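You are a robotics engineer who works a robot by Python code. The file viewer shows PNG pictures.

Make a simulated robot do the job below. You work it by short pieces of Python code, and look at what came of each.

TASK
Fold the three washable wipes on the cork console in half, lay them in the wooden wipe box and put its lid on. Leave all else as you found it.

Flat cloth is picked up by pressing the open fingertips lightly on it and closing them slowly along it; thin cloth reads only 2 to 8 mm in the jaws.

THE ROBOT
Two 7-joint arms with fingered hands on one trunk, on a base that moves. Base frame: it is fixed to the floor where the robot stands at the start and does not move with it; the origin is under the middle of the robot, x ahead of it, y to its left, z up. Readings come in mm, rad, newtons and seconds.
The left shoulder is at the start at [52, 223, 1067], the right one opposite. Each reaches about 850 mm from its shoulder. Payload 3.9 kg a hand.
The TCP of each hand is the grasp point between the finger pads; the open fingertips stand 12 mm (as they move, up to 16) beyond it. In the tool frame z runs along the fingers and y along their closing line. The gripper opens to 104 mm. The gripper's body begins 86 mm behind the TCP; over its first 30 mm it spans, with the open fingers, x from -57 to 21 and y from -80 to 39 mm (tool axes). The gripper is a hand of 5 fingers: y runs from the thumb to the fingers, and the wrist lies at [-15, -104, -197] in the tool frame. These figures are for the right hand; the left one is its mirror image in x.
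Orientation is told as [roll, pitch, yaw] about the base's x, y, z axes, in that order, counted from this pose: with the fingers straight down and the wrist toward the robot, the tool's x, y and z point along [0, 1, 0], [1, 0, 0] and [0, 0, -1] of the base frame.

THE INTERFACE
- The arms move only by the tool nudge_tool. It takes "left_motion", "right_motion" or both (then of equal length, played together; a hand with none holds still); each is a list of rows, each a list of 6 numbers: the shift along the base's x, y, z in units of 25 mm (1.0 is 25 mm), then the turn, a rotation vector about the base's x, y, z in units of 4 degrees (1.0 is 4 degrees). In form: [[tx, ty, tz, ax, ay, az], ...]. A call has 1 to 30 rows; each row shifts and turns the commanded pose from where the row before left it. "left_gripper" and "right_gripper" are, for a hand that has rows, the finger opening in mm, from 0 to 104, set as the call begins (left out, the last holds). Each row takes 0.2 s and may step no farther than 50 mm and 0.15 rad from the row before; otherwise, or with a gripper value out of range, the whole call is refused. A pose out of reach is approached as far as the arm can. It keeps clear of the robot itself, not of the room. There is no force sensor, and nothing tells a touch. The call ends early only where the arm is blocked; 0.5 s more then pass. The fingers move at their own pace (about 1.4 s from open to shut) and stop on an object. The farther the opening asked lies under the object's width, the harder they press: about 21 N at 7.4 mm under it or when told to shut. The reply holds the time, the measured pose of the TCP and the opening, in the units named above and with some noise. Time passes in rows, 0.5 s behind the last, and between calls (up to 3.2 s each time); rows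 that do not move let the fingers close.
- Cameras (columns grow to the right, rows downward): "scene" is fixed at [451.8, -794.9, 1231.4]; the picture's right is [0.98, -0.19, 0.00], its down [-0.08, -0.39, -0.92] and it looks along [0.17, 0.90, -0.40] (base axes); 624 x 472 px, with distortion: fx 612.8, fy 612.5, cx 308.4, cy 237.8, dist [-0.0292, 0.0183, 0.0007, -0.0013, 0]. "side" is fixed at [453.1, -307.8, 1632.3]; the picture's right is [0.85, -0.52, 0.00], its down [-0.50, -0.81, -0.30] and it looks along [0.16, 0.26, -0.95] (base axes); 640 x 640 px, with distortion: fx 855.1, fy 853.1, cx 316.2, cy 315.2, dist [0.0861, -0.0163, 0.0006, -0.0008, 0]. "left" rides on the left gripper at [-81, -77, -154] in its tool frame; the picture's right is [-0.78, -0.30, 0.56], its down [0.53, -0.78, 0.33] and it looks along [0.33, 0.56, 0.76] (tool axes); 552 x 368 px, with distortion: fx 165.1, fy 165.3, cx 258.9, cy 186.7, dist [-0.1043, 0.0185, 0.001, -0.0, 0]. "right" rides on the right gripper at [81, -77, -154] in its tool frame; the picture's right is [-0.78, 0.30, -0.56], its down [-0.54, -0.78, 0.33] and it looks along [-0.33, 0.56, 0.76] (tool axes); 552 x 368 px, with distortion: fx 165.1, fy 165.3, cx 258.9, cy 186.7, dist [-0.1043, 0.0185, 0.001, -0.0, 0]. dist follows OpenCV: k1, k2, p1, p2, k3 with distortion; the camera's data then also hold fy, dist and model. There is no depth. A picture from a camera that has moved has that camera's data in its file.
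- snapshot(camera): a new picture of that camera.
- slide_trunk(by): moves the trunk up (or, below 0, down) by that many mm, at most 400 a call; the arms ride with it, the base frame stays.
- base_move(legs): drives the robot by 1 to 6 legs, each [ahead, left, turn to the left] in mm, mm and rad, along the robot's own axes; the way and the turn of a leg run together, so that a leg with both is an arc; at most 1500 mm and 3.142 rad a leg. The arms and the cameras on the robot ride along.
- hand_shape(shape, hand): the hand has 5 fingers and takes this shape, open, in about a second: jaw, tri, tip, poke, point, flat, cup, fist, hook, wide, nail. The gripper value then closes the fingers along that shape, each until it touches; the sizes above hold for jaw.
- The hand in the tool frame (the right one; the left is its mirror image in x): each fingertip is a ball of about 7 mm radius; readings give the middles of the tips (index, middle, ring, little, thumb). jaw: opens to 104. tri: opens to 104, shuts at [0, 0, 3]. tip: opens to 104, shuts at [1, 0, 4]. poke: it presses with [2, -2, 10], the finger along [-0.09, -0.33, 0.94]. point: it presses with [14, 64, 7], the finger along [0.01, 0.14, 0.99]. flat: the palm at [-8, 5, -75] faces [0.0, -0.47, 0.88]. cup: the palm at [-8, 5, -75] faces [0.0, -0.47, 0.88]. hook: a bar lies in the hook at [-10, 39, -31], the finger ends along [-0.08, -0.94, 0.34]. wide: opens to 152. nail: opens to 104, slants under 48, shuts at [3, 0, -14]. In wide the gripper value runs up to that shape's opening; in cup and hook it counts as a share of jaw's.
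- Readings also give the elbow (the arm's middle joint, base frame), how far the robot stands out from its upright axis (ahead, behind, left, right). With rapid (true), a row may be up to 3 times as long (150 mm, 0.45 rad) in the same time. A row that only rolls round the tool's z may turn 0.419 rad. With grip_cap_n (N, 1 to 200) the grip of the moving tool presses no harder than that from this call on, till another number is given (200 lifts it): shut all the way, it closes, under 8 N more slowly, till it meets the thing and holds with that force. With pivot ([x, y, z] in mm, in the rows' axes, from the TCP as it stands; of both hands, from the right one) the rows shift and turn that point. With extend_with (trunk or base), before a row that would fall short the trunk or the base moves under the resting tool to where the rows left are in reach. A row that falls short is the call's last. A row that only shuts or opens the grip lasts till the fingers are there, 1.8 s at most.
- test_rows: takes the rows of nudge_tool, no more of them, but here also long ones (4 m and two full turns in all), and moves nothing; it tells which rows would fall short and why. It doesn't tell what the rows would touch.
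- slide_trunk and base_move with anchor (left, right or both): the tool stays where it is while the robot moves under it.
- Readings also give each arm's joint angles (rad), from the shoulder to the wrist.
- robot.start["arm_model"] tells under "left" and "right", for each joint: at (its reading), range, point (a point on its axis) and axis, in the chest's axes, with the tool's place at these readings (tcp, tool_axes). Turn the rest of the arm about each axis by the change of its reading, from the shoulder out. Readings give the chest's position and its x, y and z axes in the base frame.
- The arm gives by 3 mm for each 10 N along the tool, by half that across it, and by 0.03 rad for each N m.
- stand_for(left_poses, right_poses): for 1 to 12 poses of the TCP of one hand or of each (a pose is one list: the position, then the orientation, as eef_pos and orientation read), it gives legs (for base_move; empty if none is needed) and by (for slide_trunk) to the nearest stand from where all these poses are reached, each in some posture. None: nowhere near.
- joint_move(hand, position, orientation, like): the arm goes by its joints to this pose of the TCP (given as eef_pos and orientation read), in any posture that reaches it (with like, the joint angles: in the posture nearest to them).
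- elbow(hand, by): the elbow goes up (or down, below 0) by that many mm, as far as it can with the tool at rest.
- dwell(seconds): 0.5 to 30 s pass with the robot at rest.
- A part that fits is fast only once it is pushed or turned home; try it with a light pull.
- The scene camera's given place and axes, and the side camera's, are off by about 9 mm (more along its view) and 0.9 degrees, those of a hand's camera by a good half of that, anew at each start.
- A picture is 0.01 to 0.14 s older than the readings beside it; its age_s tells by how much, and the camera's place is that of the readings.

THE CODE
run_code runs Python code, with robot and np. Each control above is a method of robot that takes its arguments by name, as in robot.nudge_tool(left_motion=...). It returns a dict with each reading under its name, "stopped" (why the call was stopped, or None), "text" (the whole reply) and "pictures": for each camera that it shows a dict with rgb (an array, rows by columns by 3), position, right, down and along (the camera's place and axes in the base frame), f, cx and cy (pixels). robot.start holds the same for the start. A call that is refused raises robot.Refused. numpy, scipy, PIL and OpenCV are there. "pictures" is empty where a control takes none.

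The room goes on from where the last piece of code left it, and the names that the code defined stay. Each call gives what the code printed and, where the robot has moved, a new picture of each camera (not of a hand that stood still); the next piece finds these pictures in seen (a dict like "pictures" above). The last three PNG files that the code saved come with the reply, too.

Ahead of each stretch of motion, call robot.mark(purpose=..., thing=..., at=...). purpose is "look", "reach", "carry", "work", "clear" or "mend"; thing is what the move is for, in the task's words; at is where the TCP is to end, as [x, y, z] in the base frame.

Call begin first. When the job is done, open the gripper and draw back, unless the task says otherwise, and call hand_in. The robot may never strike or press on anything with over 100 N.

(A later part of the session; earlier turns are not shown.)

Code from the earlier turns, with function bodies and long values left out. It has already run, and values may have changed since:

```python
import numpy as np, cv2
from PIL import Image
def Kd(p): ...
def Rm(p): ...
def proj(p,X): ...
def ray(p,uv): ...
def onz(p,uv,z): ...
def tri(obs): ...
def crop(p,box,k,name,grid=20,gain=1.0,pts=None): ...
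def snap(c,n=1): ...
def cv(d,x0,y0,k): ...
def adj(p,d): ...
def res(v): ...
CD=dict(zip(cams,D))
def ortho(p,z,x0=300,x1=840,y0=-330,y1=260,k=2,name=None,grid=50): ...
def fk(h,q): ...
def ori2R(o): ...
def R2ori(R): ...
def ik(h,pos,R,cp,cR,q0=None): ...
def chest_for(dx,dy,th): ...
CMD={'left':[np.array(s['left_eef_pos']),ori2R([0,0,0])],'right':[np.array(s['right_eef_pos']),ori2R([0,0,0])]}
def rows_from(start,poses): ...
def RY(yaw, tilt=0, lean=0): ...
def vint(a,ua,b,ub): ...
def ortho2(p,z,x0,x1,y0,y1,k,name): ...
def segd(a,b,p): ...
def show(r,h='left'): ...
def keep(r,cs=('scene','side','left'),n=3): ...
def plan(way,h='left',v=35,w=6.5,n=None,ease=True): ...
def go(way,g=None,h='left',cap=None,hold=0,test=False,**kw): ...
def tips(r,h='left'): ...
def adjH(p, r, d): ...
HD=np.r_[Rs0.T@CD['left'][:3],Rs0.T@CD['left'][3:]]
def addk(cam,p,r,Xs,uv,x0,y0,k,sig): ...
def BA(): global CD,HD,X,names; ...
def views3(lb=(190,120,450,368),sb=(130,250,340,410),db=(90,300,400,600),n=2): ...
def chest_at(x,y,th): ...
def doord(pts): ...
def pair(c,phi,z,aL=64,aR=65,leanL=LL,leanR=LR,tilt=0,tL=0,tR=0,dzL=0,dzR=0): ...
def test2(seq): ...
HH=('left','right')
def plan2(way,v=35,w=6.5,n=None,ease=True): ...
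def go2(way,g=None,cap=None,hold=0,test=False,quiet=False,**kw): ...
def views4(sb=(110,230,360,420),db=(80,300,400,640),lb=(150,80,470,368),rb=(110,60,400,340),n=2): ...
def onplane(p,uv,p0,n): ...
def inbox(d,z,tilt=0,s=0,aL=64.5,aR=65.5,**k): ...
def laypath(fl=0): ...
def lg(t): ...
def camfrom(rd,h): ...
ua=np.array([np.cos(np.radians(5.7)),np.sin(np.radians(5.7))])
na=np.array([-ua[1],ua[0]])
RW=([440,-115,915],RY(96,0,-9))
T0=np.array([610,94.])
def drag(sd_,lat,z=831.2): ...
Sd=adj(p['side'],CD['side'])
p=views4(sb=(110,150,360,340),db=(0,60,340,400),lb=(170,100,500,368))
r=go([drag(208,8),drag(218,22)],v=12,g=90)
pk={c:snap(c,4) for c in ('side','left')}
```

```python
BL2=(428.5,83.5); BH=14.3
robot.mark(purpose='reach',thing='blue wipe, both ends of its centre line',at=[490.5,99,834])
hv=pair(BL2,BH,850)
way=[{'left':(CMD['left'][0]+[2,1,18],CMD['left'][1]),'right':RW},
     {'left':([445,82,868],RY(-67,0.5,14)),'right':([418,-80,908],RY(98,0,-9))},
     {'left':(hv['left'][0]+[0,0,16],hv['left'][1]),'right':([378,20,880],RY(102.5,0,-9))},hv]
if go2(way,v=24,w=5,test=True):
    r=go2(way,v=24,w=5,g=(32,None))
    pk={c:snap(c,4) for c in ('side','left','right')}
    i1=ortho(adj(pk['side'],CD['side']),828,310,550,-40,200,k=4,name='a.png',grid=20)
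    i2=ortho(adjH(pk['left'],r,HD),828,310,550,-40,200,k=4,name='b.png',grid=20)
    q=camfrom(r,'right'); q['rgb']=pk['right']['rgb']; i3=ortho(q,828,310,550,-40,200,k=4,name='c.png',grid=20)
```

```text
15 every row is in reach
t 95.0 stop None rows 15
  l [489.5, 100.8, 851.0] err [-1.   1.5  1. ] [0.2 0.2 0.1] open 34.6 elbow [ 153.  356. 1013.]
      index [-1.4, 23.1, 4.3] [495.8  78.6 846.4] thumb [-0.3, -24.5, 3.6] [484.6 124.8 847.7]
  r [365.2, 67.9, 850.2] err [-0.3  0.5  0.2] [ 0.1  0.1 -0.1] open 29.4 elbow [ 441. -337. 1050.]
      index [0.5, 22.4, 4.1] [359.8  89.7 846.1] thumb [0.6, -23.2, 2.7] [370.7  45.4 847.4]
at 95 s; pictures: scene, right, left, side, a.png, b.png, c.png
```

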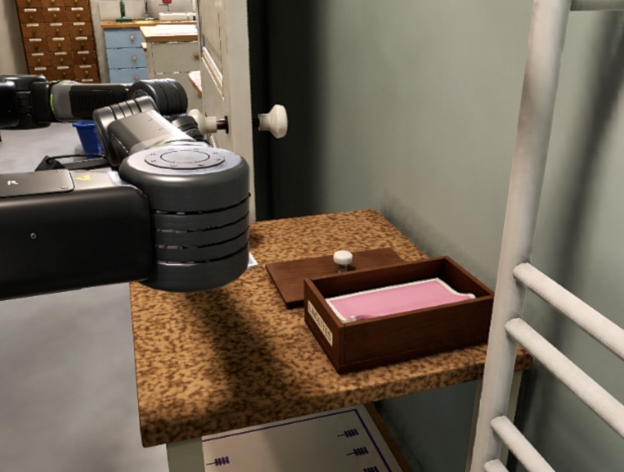

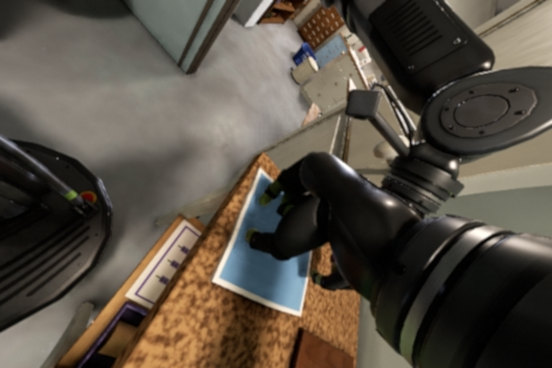

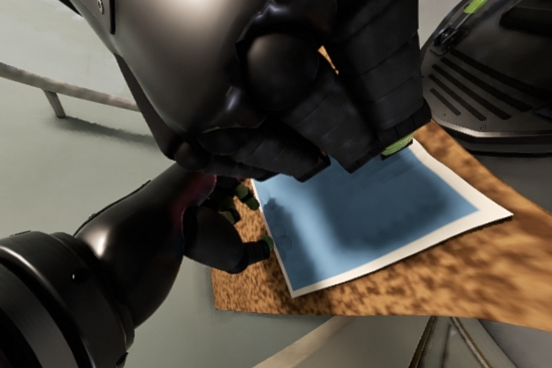

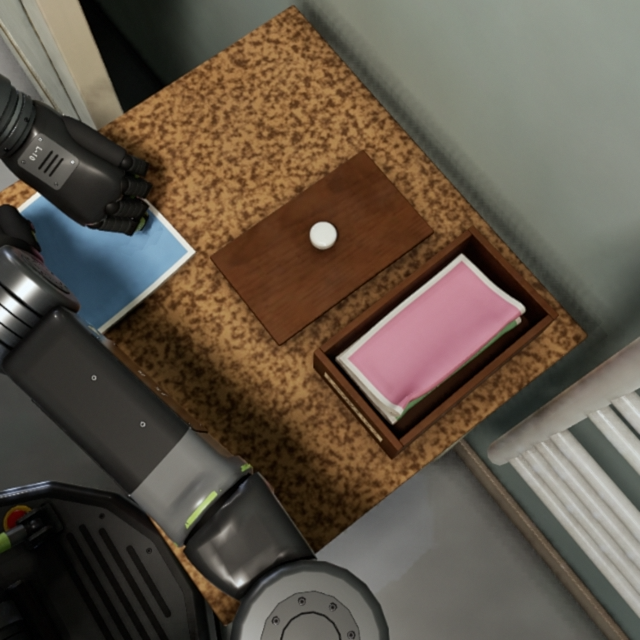

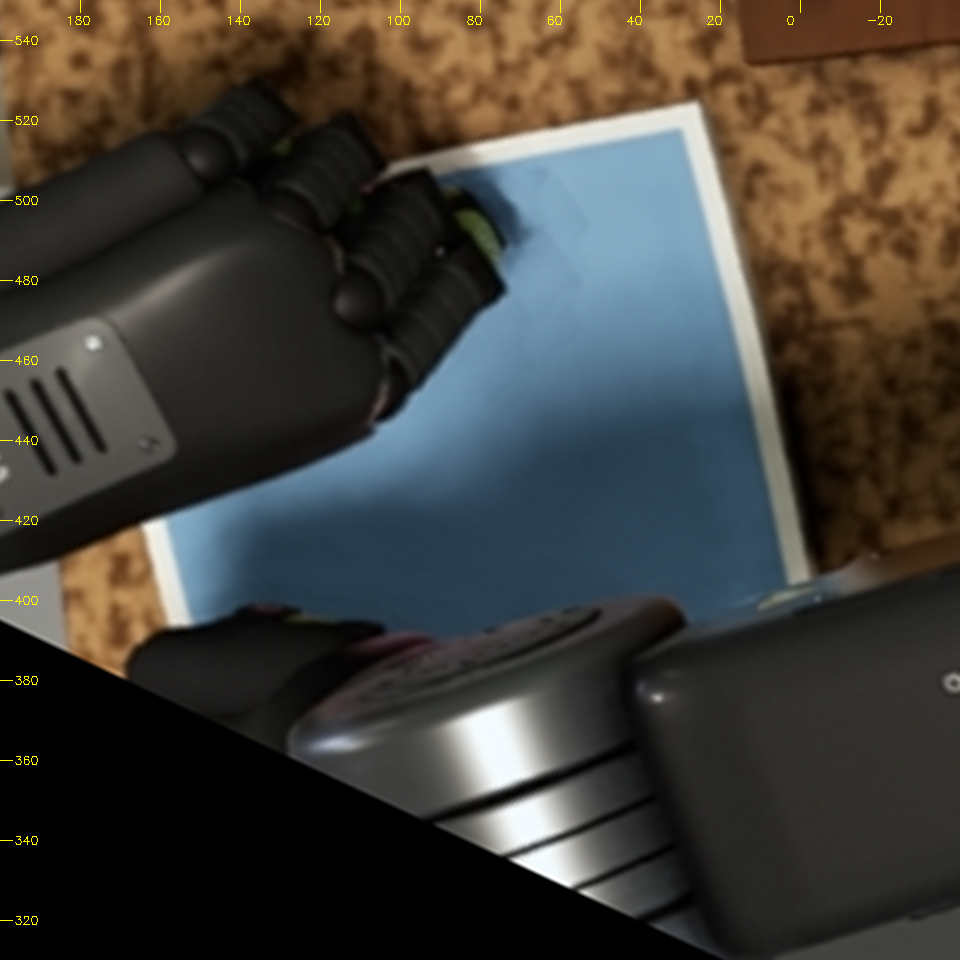

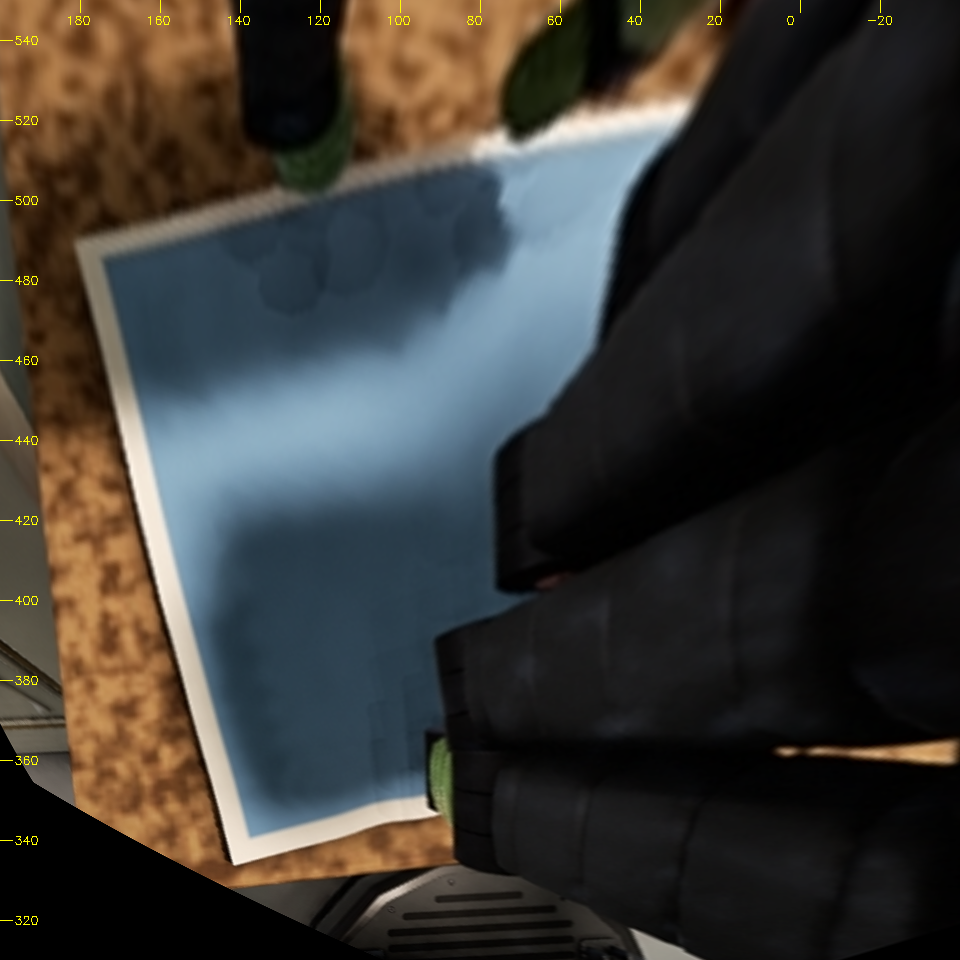

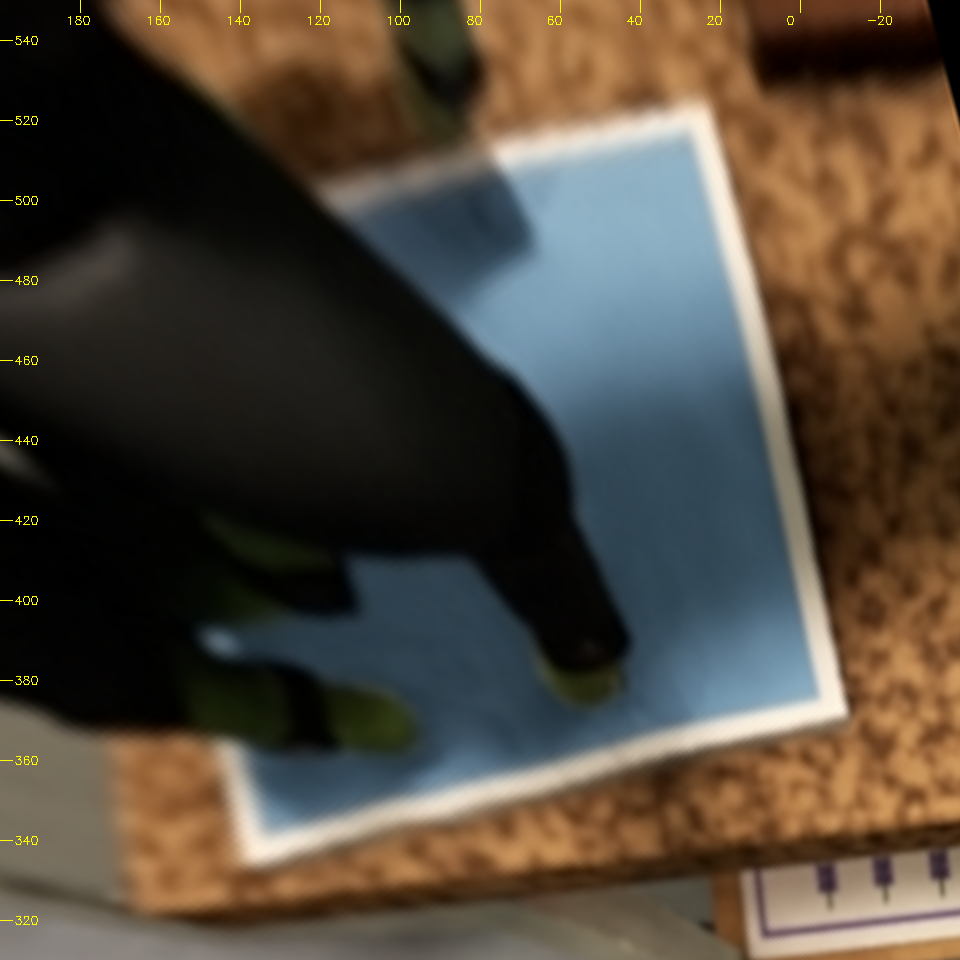

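```python
BL2=(430.2,84.7); BH=13.7
w=pair(BL2,BH,831.2,dzR=0.4); w['left']=(w['left'][0]+[0.4,-1.0,0],w['left'][1]); w['right']=(w['right'][0]+[0.3,-0.4,0],w['right'][1])
w0={h:(w[h][0]+[0,0,7],w[h][1]) for h in HH}
r=go2([w0,w],n=5)
ok=all(r[h+'_eef_pos'][2]-CMD[h][0][2]>1.0 for h in HH); print(ok)
if ok:
    robot.mark(purpose='work',thing='fold the blue wipe in half',at=[493,100,930])
    r=go2([],g=0,cap=7.5,hold=6)
    p=views4(sb=(110,180,360,330),db=(0,100,300,420))
```

```text
t 96.5 stop None rows 5
  l [492.8, 98.8, 832.7] err [ 0.  -0.1  1.5] [ 0.1  0.1 -0.2] open 33.4 elbow [ 151.  357. 1011.]
      index [-0.8, 22.1, 4.4] [499.   77.6 828.3] thumb [-0.3, -24.5, 3.6] [488.3 122.9 829.4]
  r [367.4, 70.6, 834.4] err [0.1 1.7 2.8] [ 0.1  0.3 -0.1] open 29.9 elbow [ 437. -337. 1040.]
      index [0.3, 21.8, 4.6] [362.7  91.9 829.9] thumb [0.6, -23.2, 2.7] [372.7  48.  831.6]
True
t 98.3 stop None rows 6
  l [491.6, 99.3, 834.8] err [-1.2  0.4  3.6] [ 0.   0.1 -0.2] open 0.2 elbow [ 150.  356. 1009.]
      index [-1.2, 7.7, 5.1] [494.4  92.1 829.7] thumb [0.4, -9.7, 4.8] [491.7 109.3 830.6]
  r [368.4, 69.2, 833.8] err [1.1 0.3 2.2] [ 0.   0.2 -0.1] open 0.1 elbow [ 440. -335. 1042.]
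      index [1.2, 7.7, 4.8] [366.2  76.6 828.9] thumb [-0.7, -10.6, 3.9] [372.1  59.2 830. ]
at 98 s; pictures: scene, right, left, side, a.png, b.png, c.png
```

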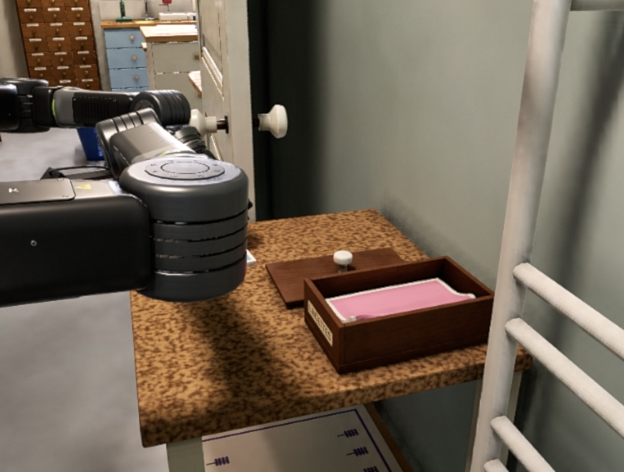

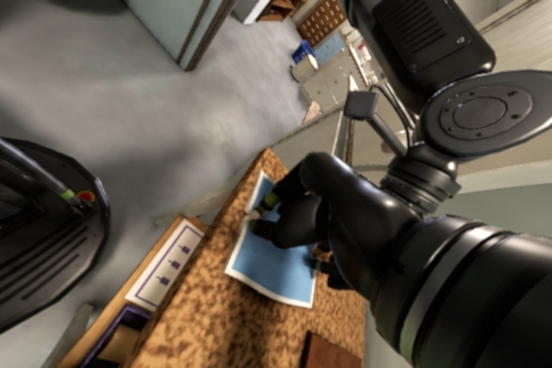

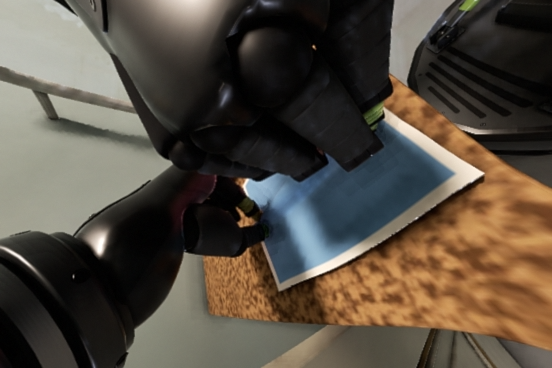

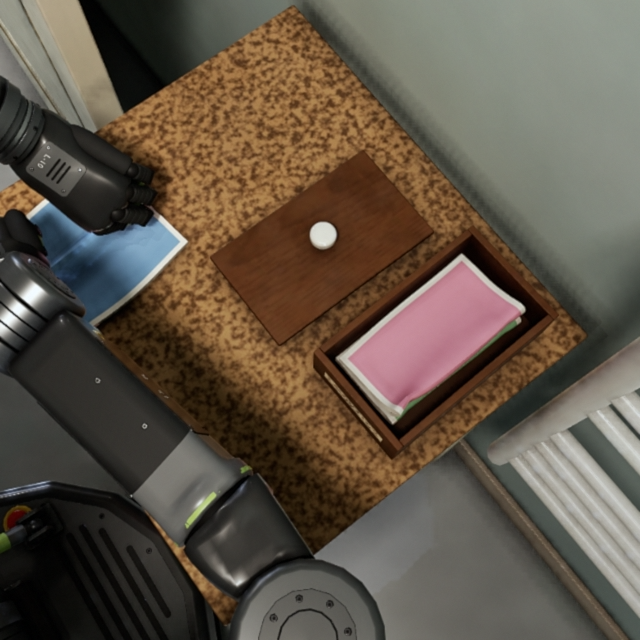

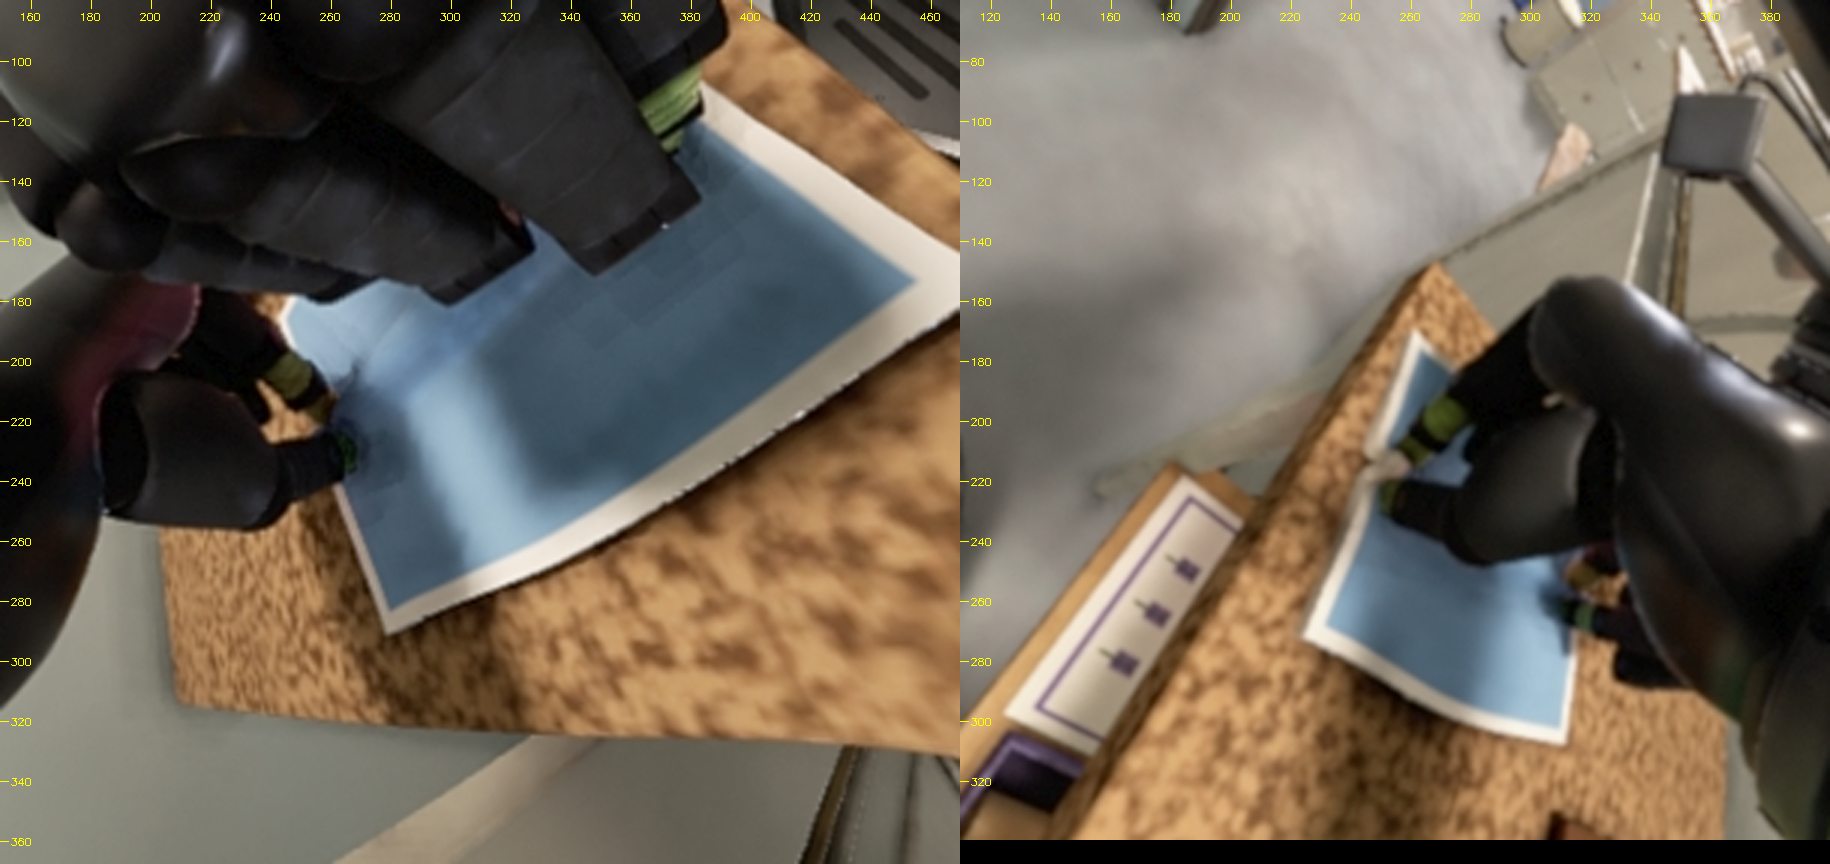

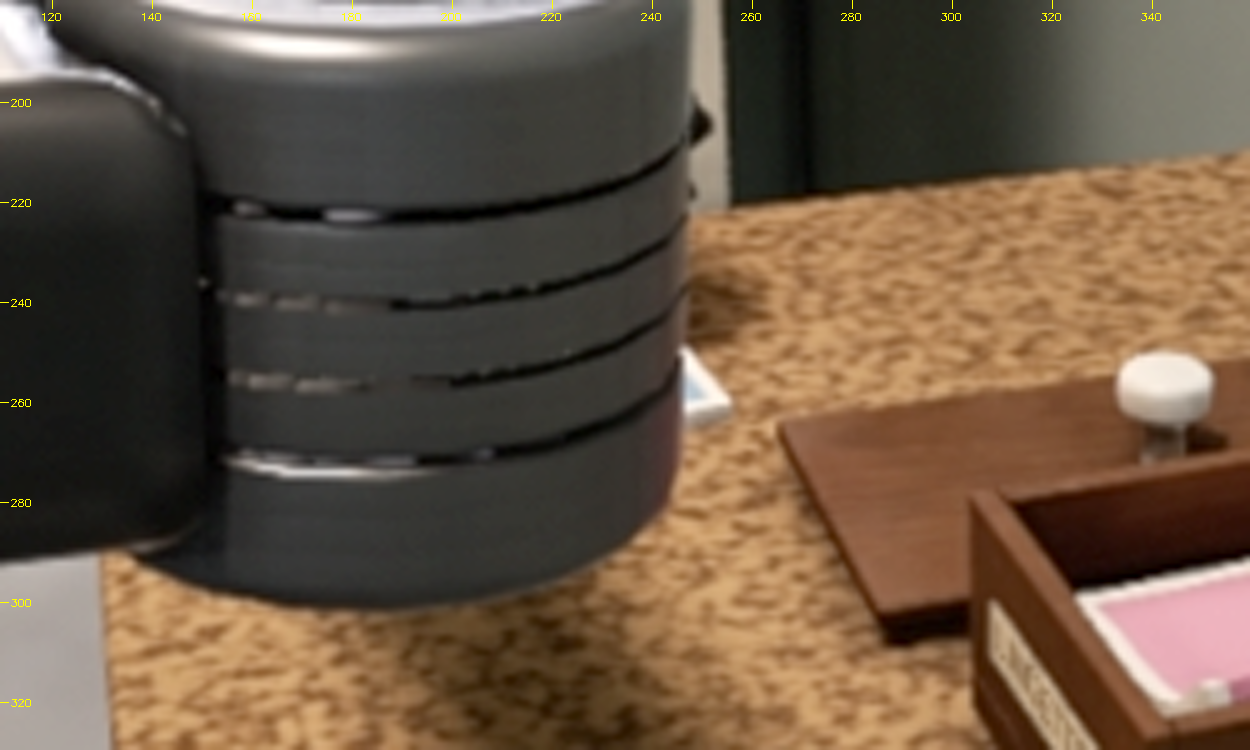

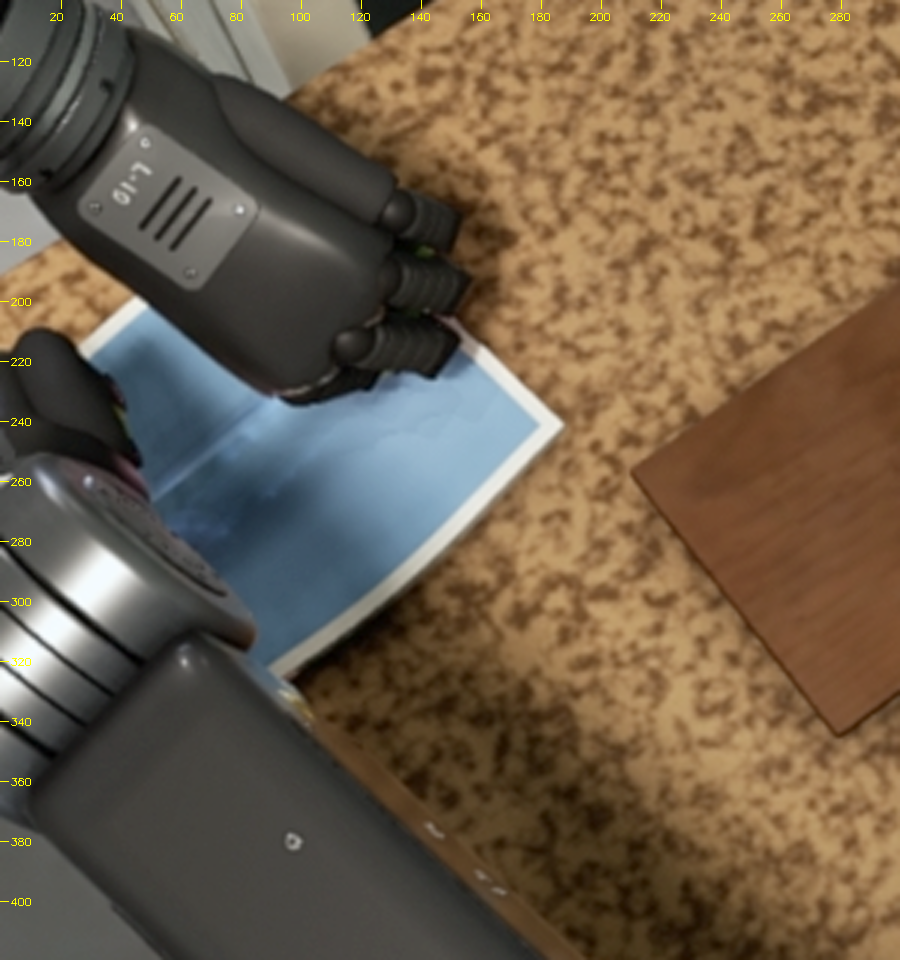

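```python
way=[pair(BL2,BH,850,aL=64.3,aR=65.2),pair(BL2,BH,885,aL=64.5,aR=65.5),pair((433,77),13,930,aL=64.5,aR=65.5)]
if go2(way,v=12,test=True):
    r=go2(way,v=12)
    p=views4(sb=(110,130,360,330),db=(0,100,300,420))
    pb=adj(snap('side',5),CD['side']); ps_=adj(snap('scene',5),CD['scene'])
    crop(ps_,(295,245,505,345),7,'b.png',gain=1.3)
```

```text
11 every row is in reach
t 101.1 stop None rows 11
  l [496.1, 92.1, 930.4] err [0.3 0.6 0.4] [ 0.   0.2 -0. ] open 0.2 elbow [ 177.  354. 1023.]
      index [-1.8, 5.8, 5.2] [497.9  86.6 924.9] thumb [0.4, -9.7, 4.8] [496.2 102.1 926.2]
  r [369.0, 62.3, 929.5] err [-0.2  0.  -0.5] [-0.1  0.2  0.1] open 0.1 elbow [ 438. -342. 1119.]
      index [2.9, 5.7, 4.8] [365.6  67.4 924.3] thumb [0.2, -11.0, 3.7] [371.9  51.7 925.8]
at 104 s; pictures: scene, right, left, side, a.png, c.png, b.png
```

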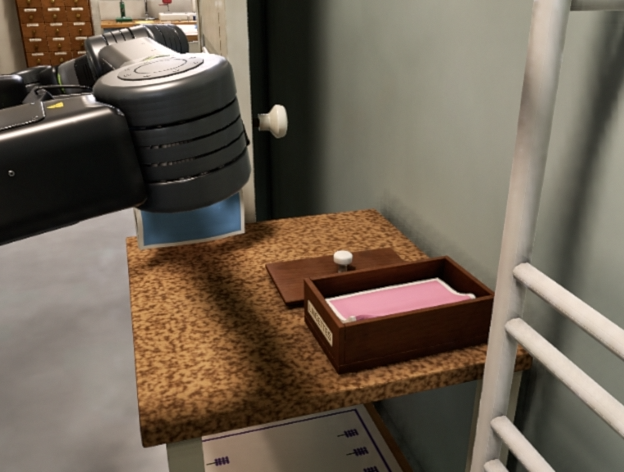

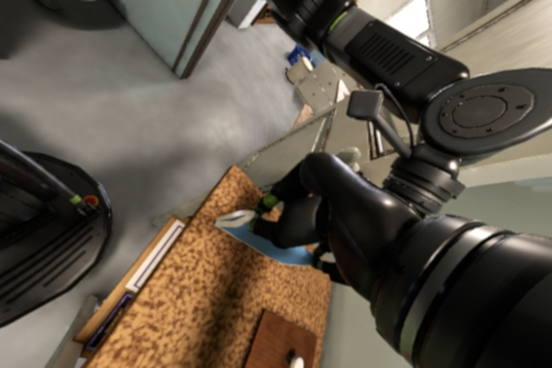

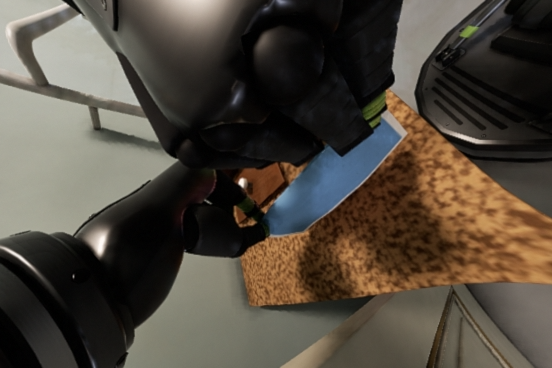

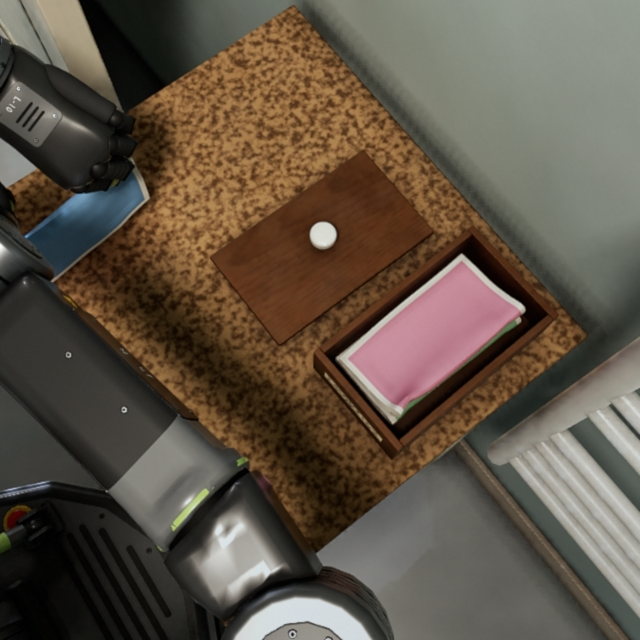

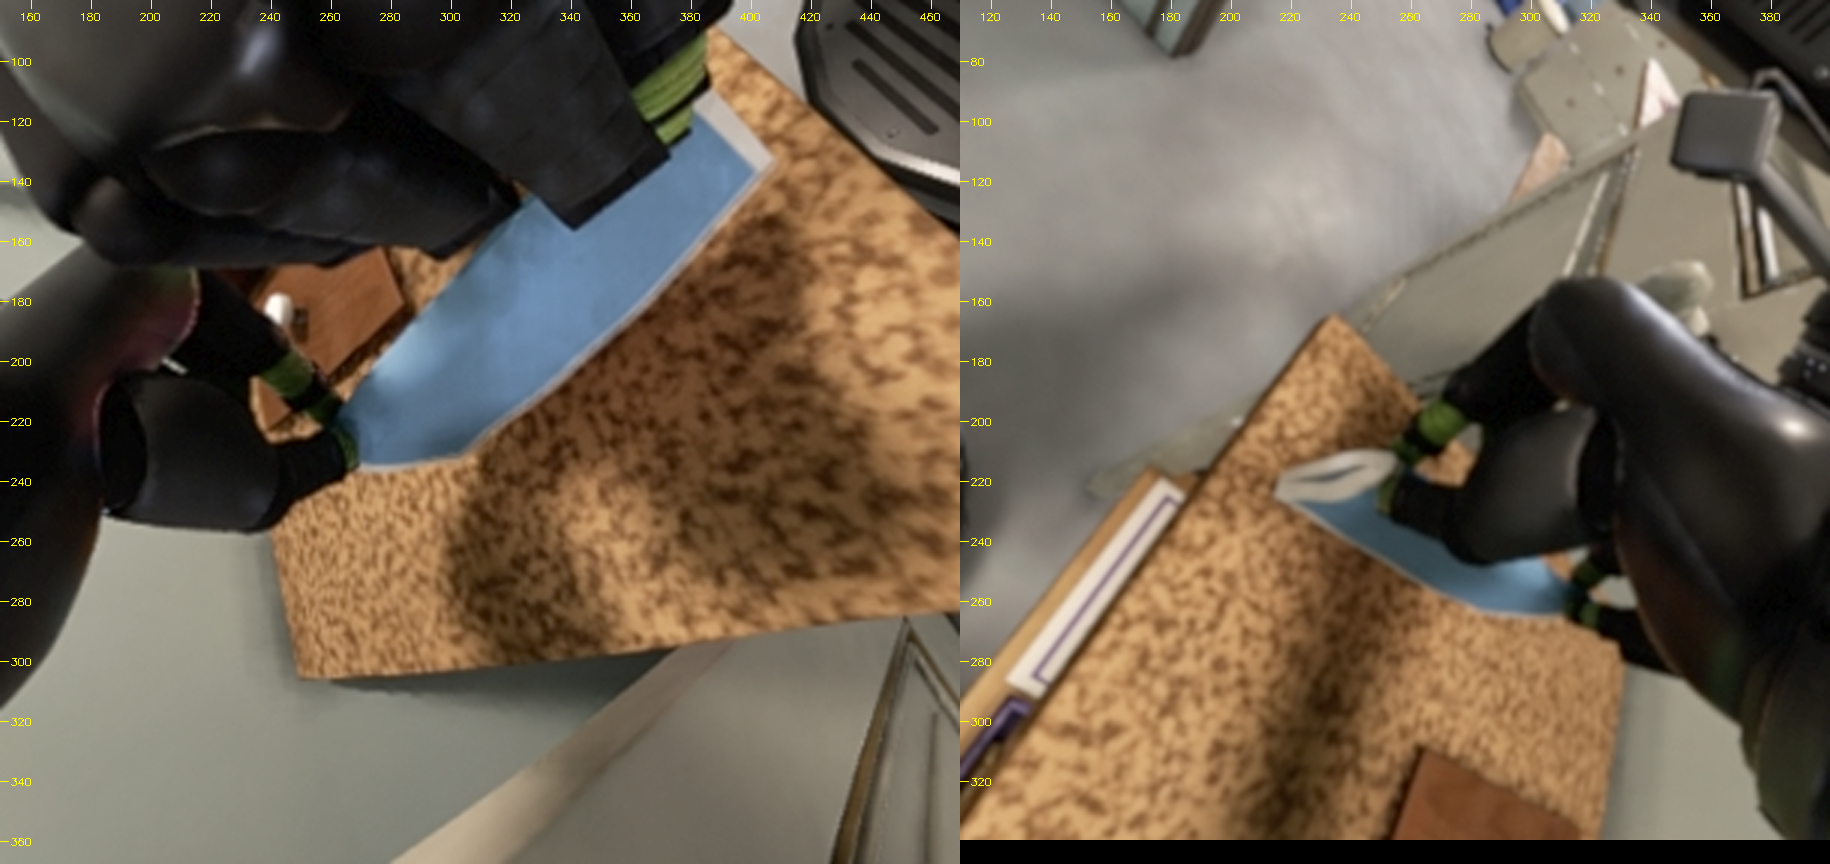

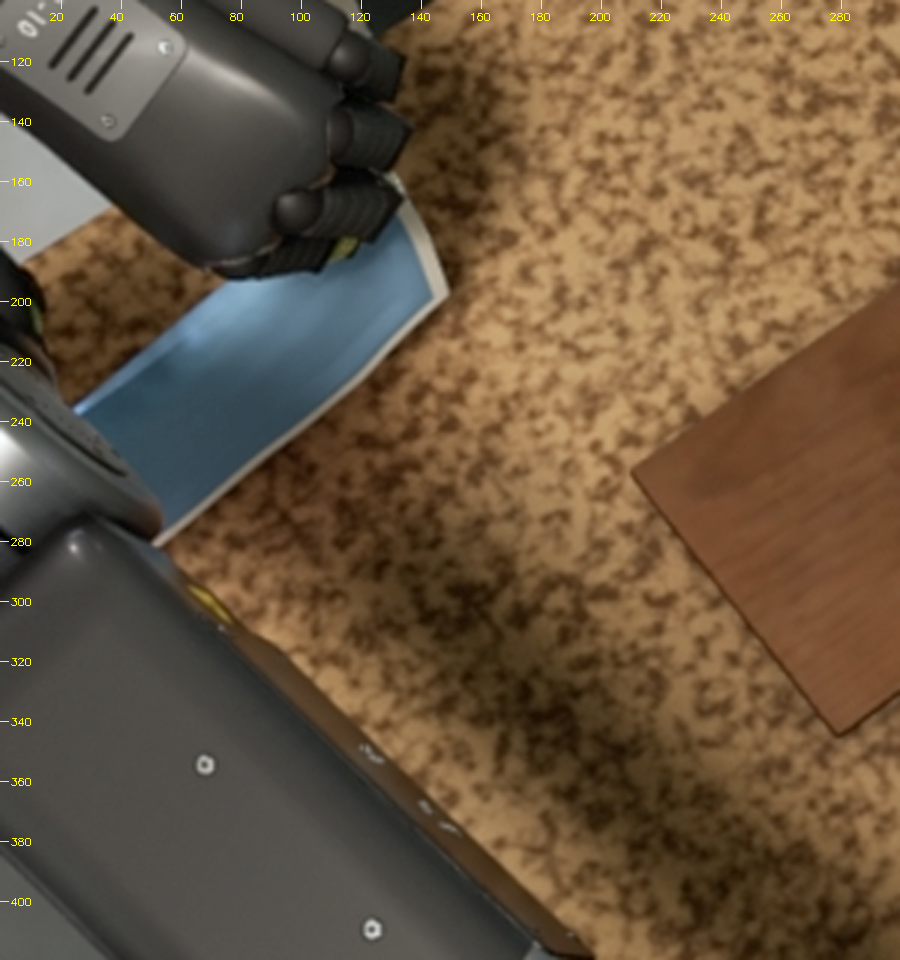

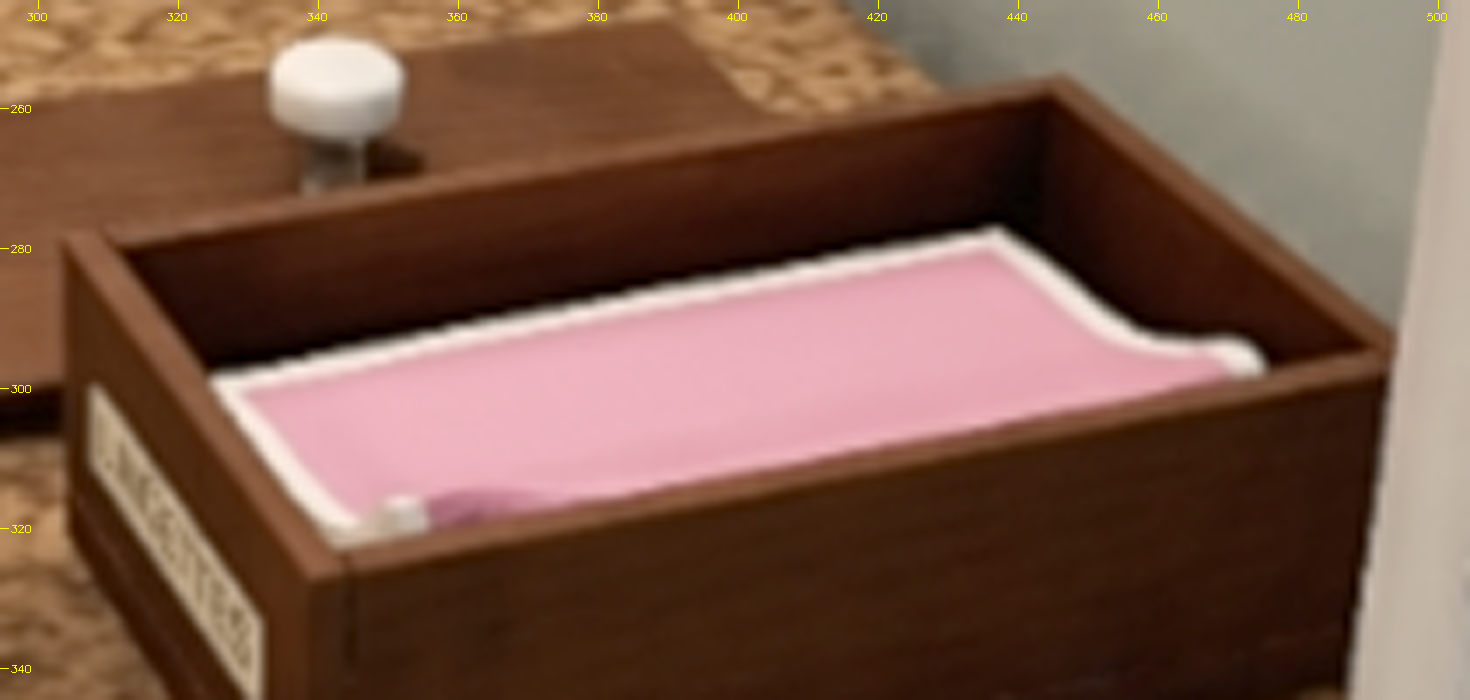

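```python
import inspect
p=views4(sb=(60,150,560,450),db=(0,150,640,640),lb=(100,40,552,368),rb=(60,40,450,368))
```

```text
at 104 s; pictures: c.png
```

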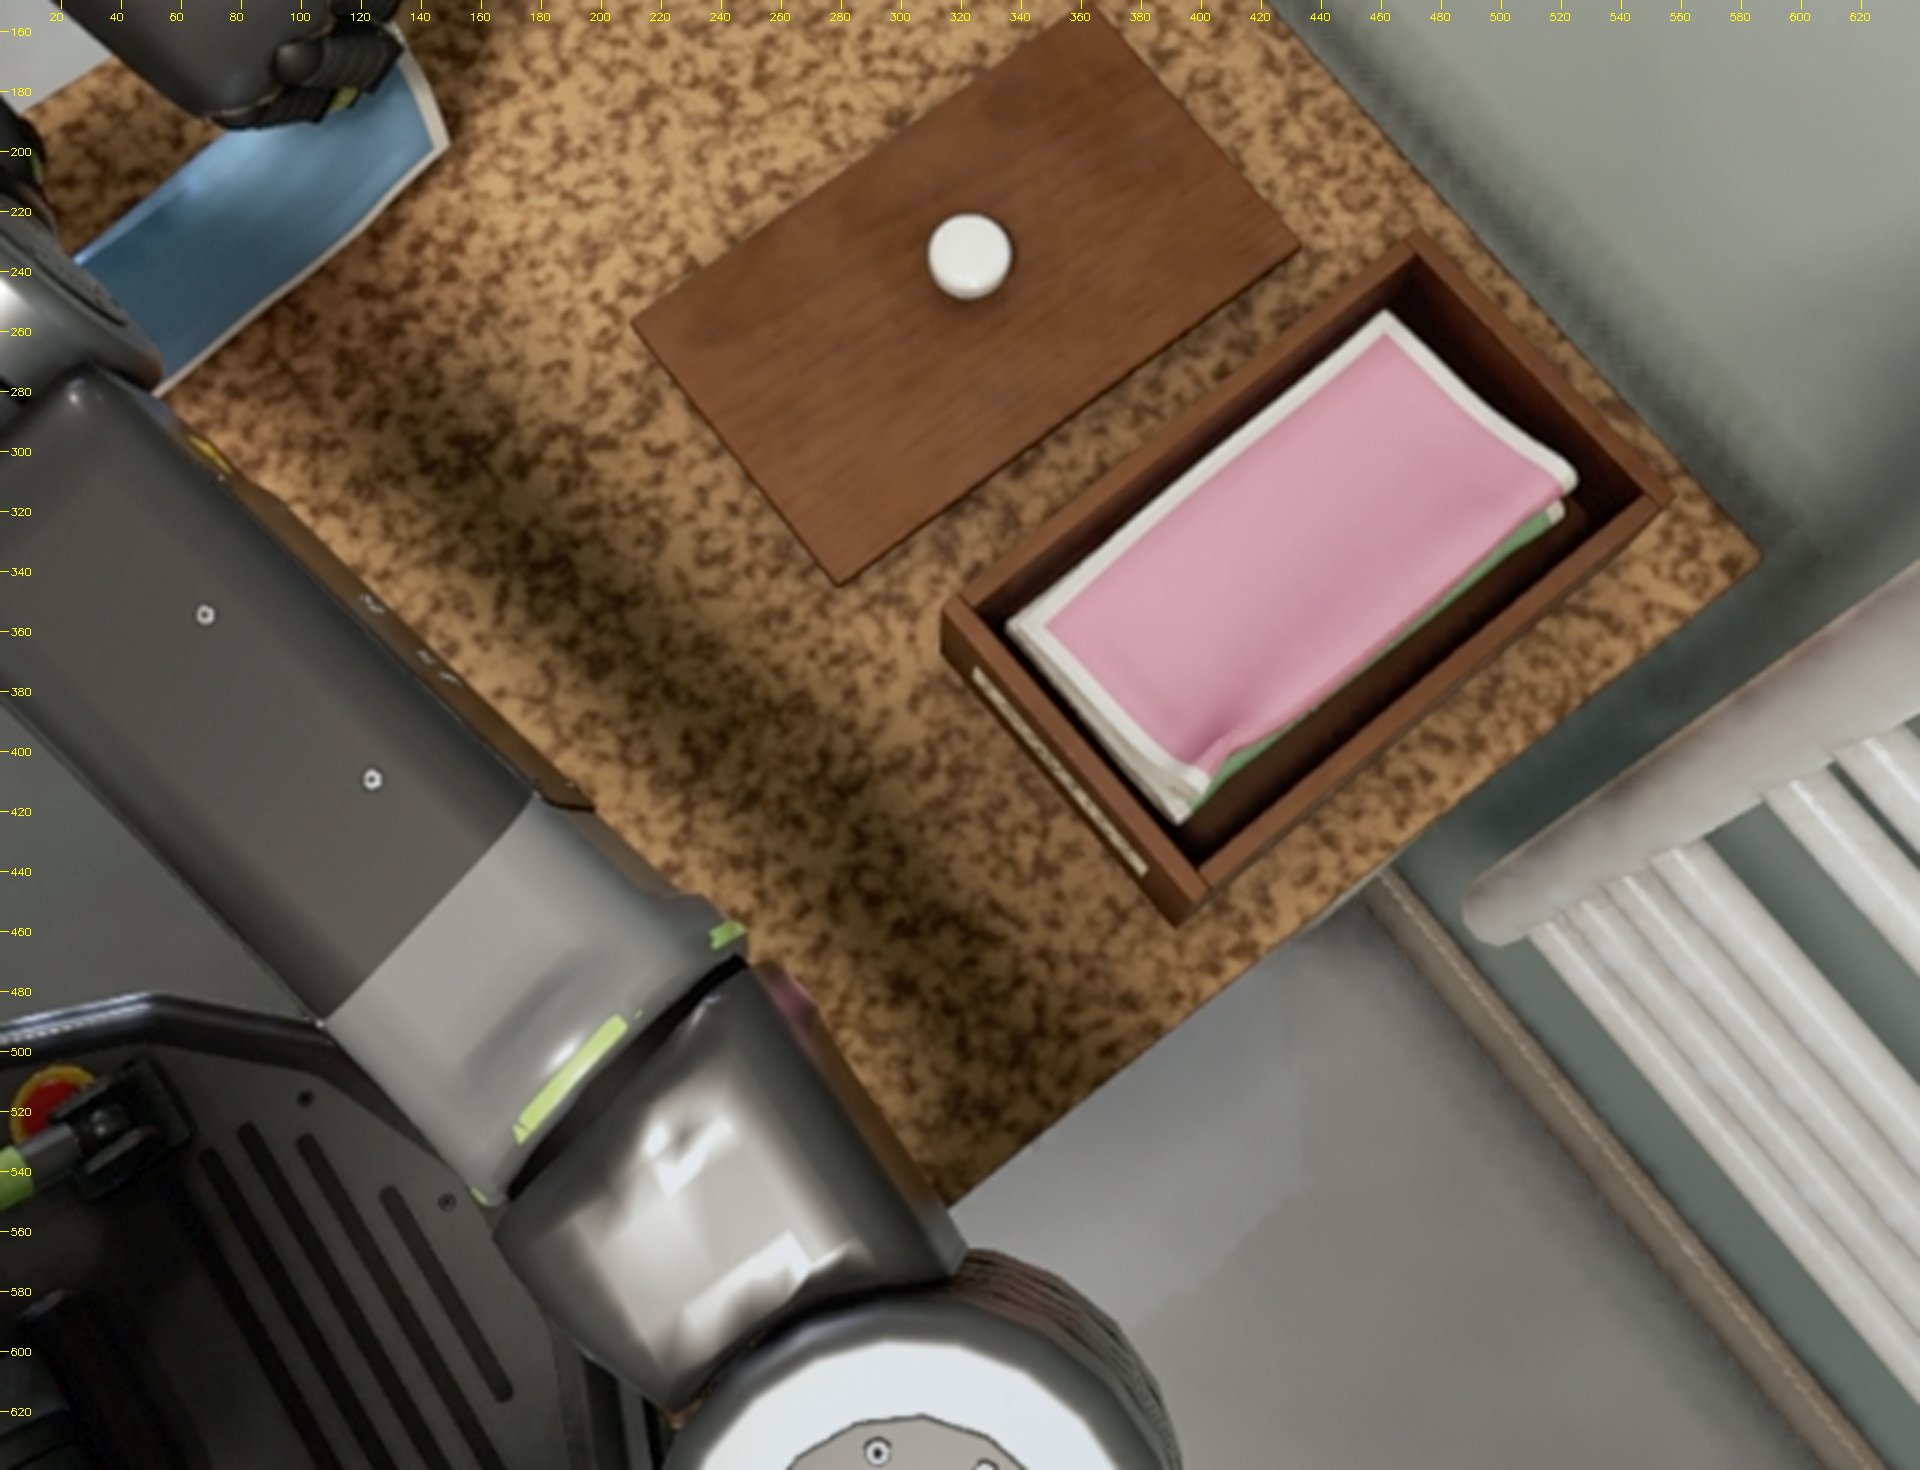

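View /tmp/b.png

```text
The path /tmp/b.png does not exist. Please provide a valid path.
```

```python
import os; print(os.getcwd())
crop(p['scene'],(60,150,560,450),3,'b.png',gain=1.3)
a=crop(p['left'],(100,40,552,368),2,'a.png',gain=1.3); b=crop(p['right'],(60,40,450,368),2,'a.png',gain=1.3)
Image.fromarray(np.hstack([a,b])).save('a.png')
```

```text
/workdir/runs/start0
at 104 s; pictures: b.png, a.png
```

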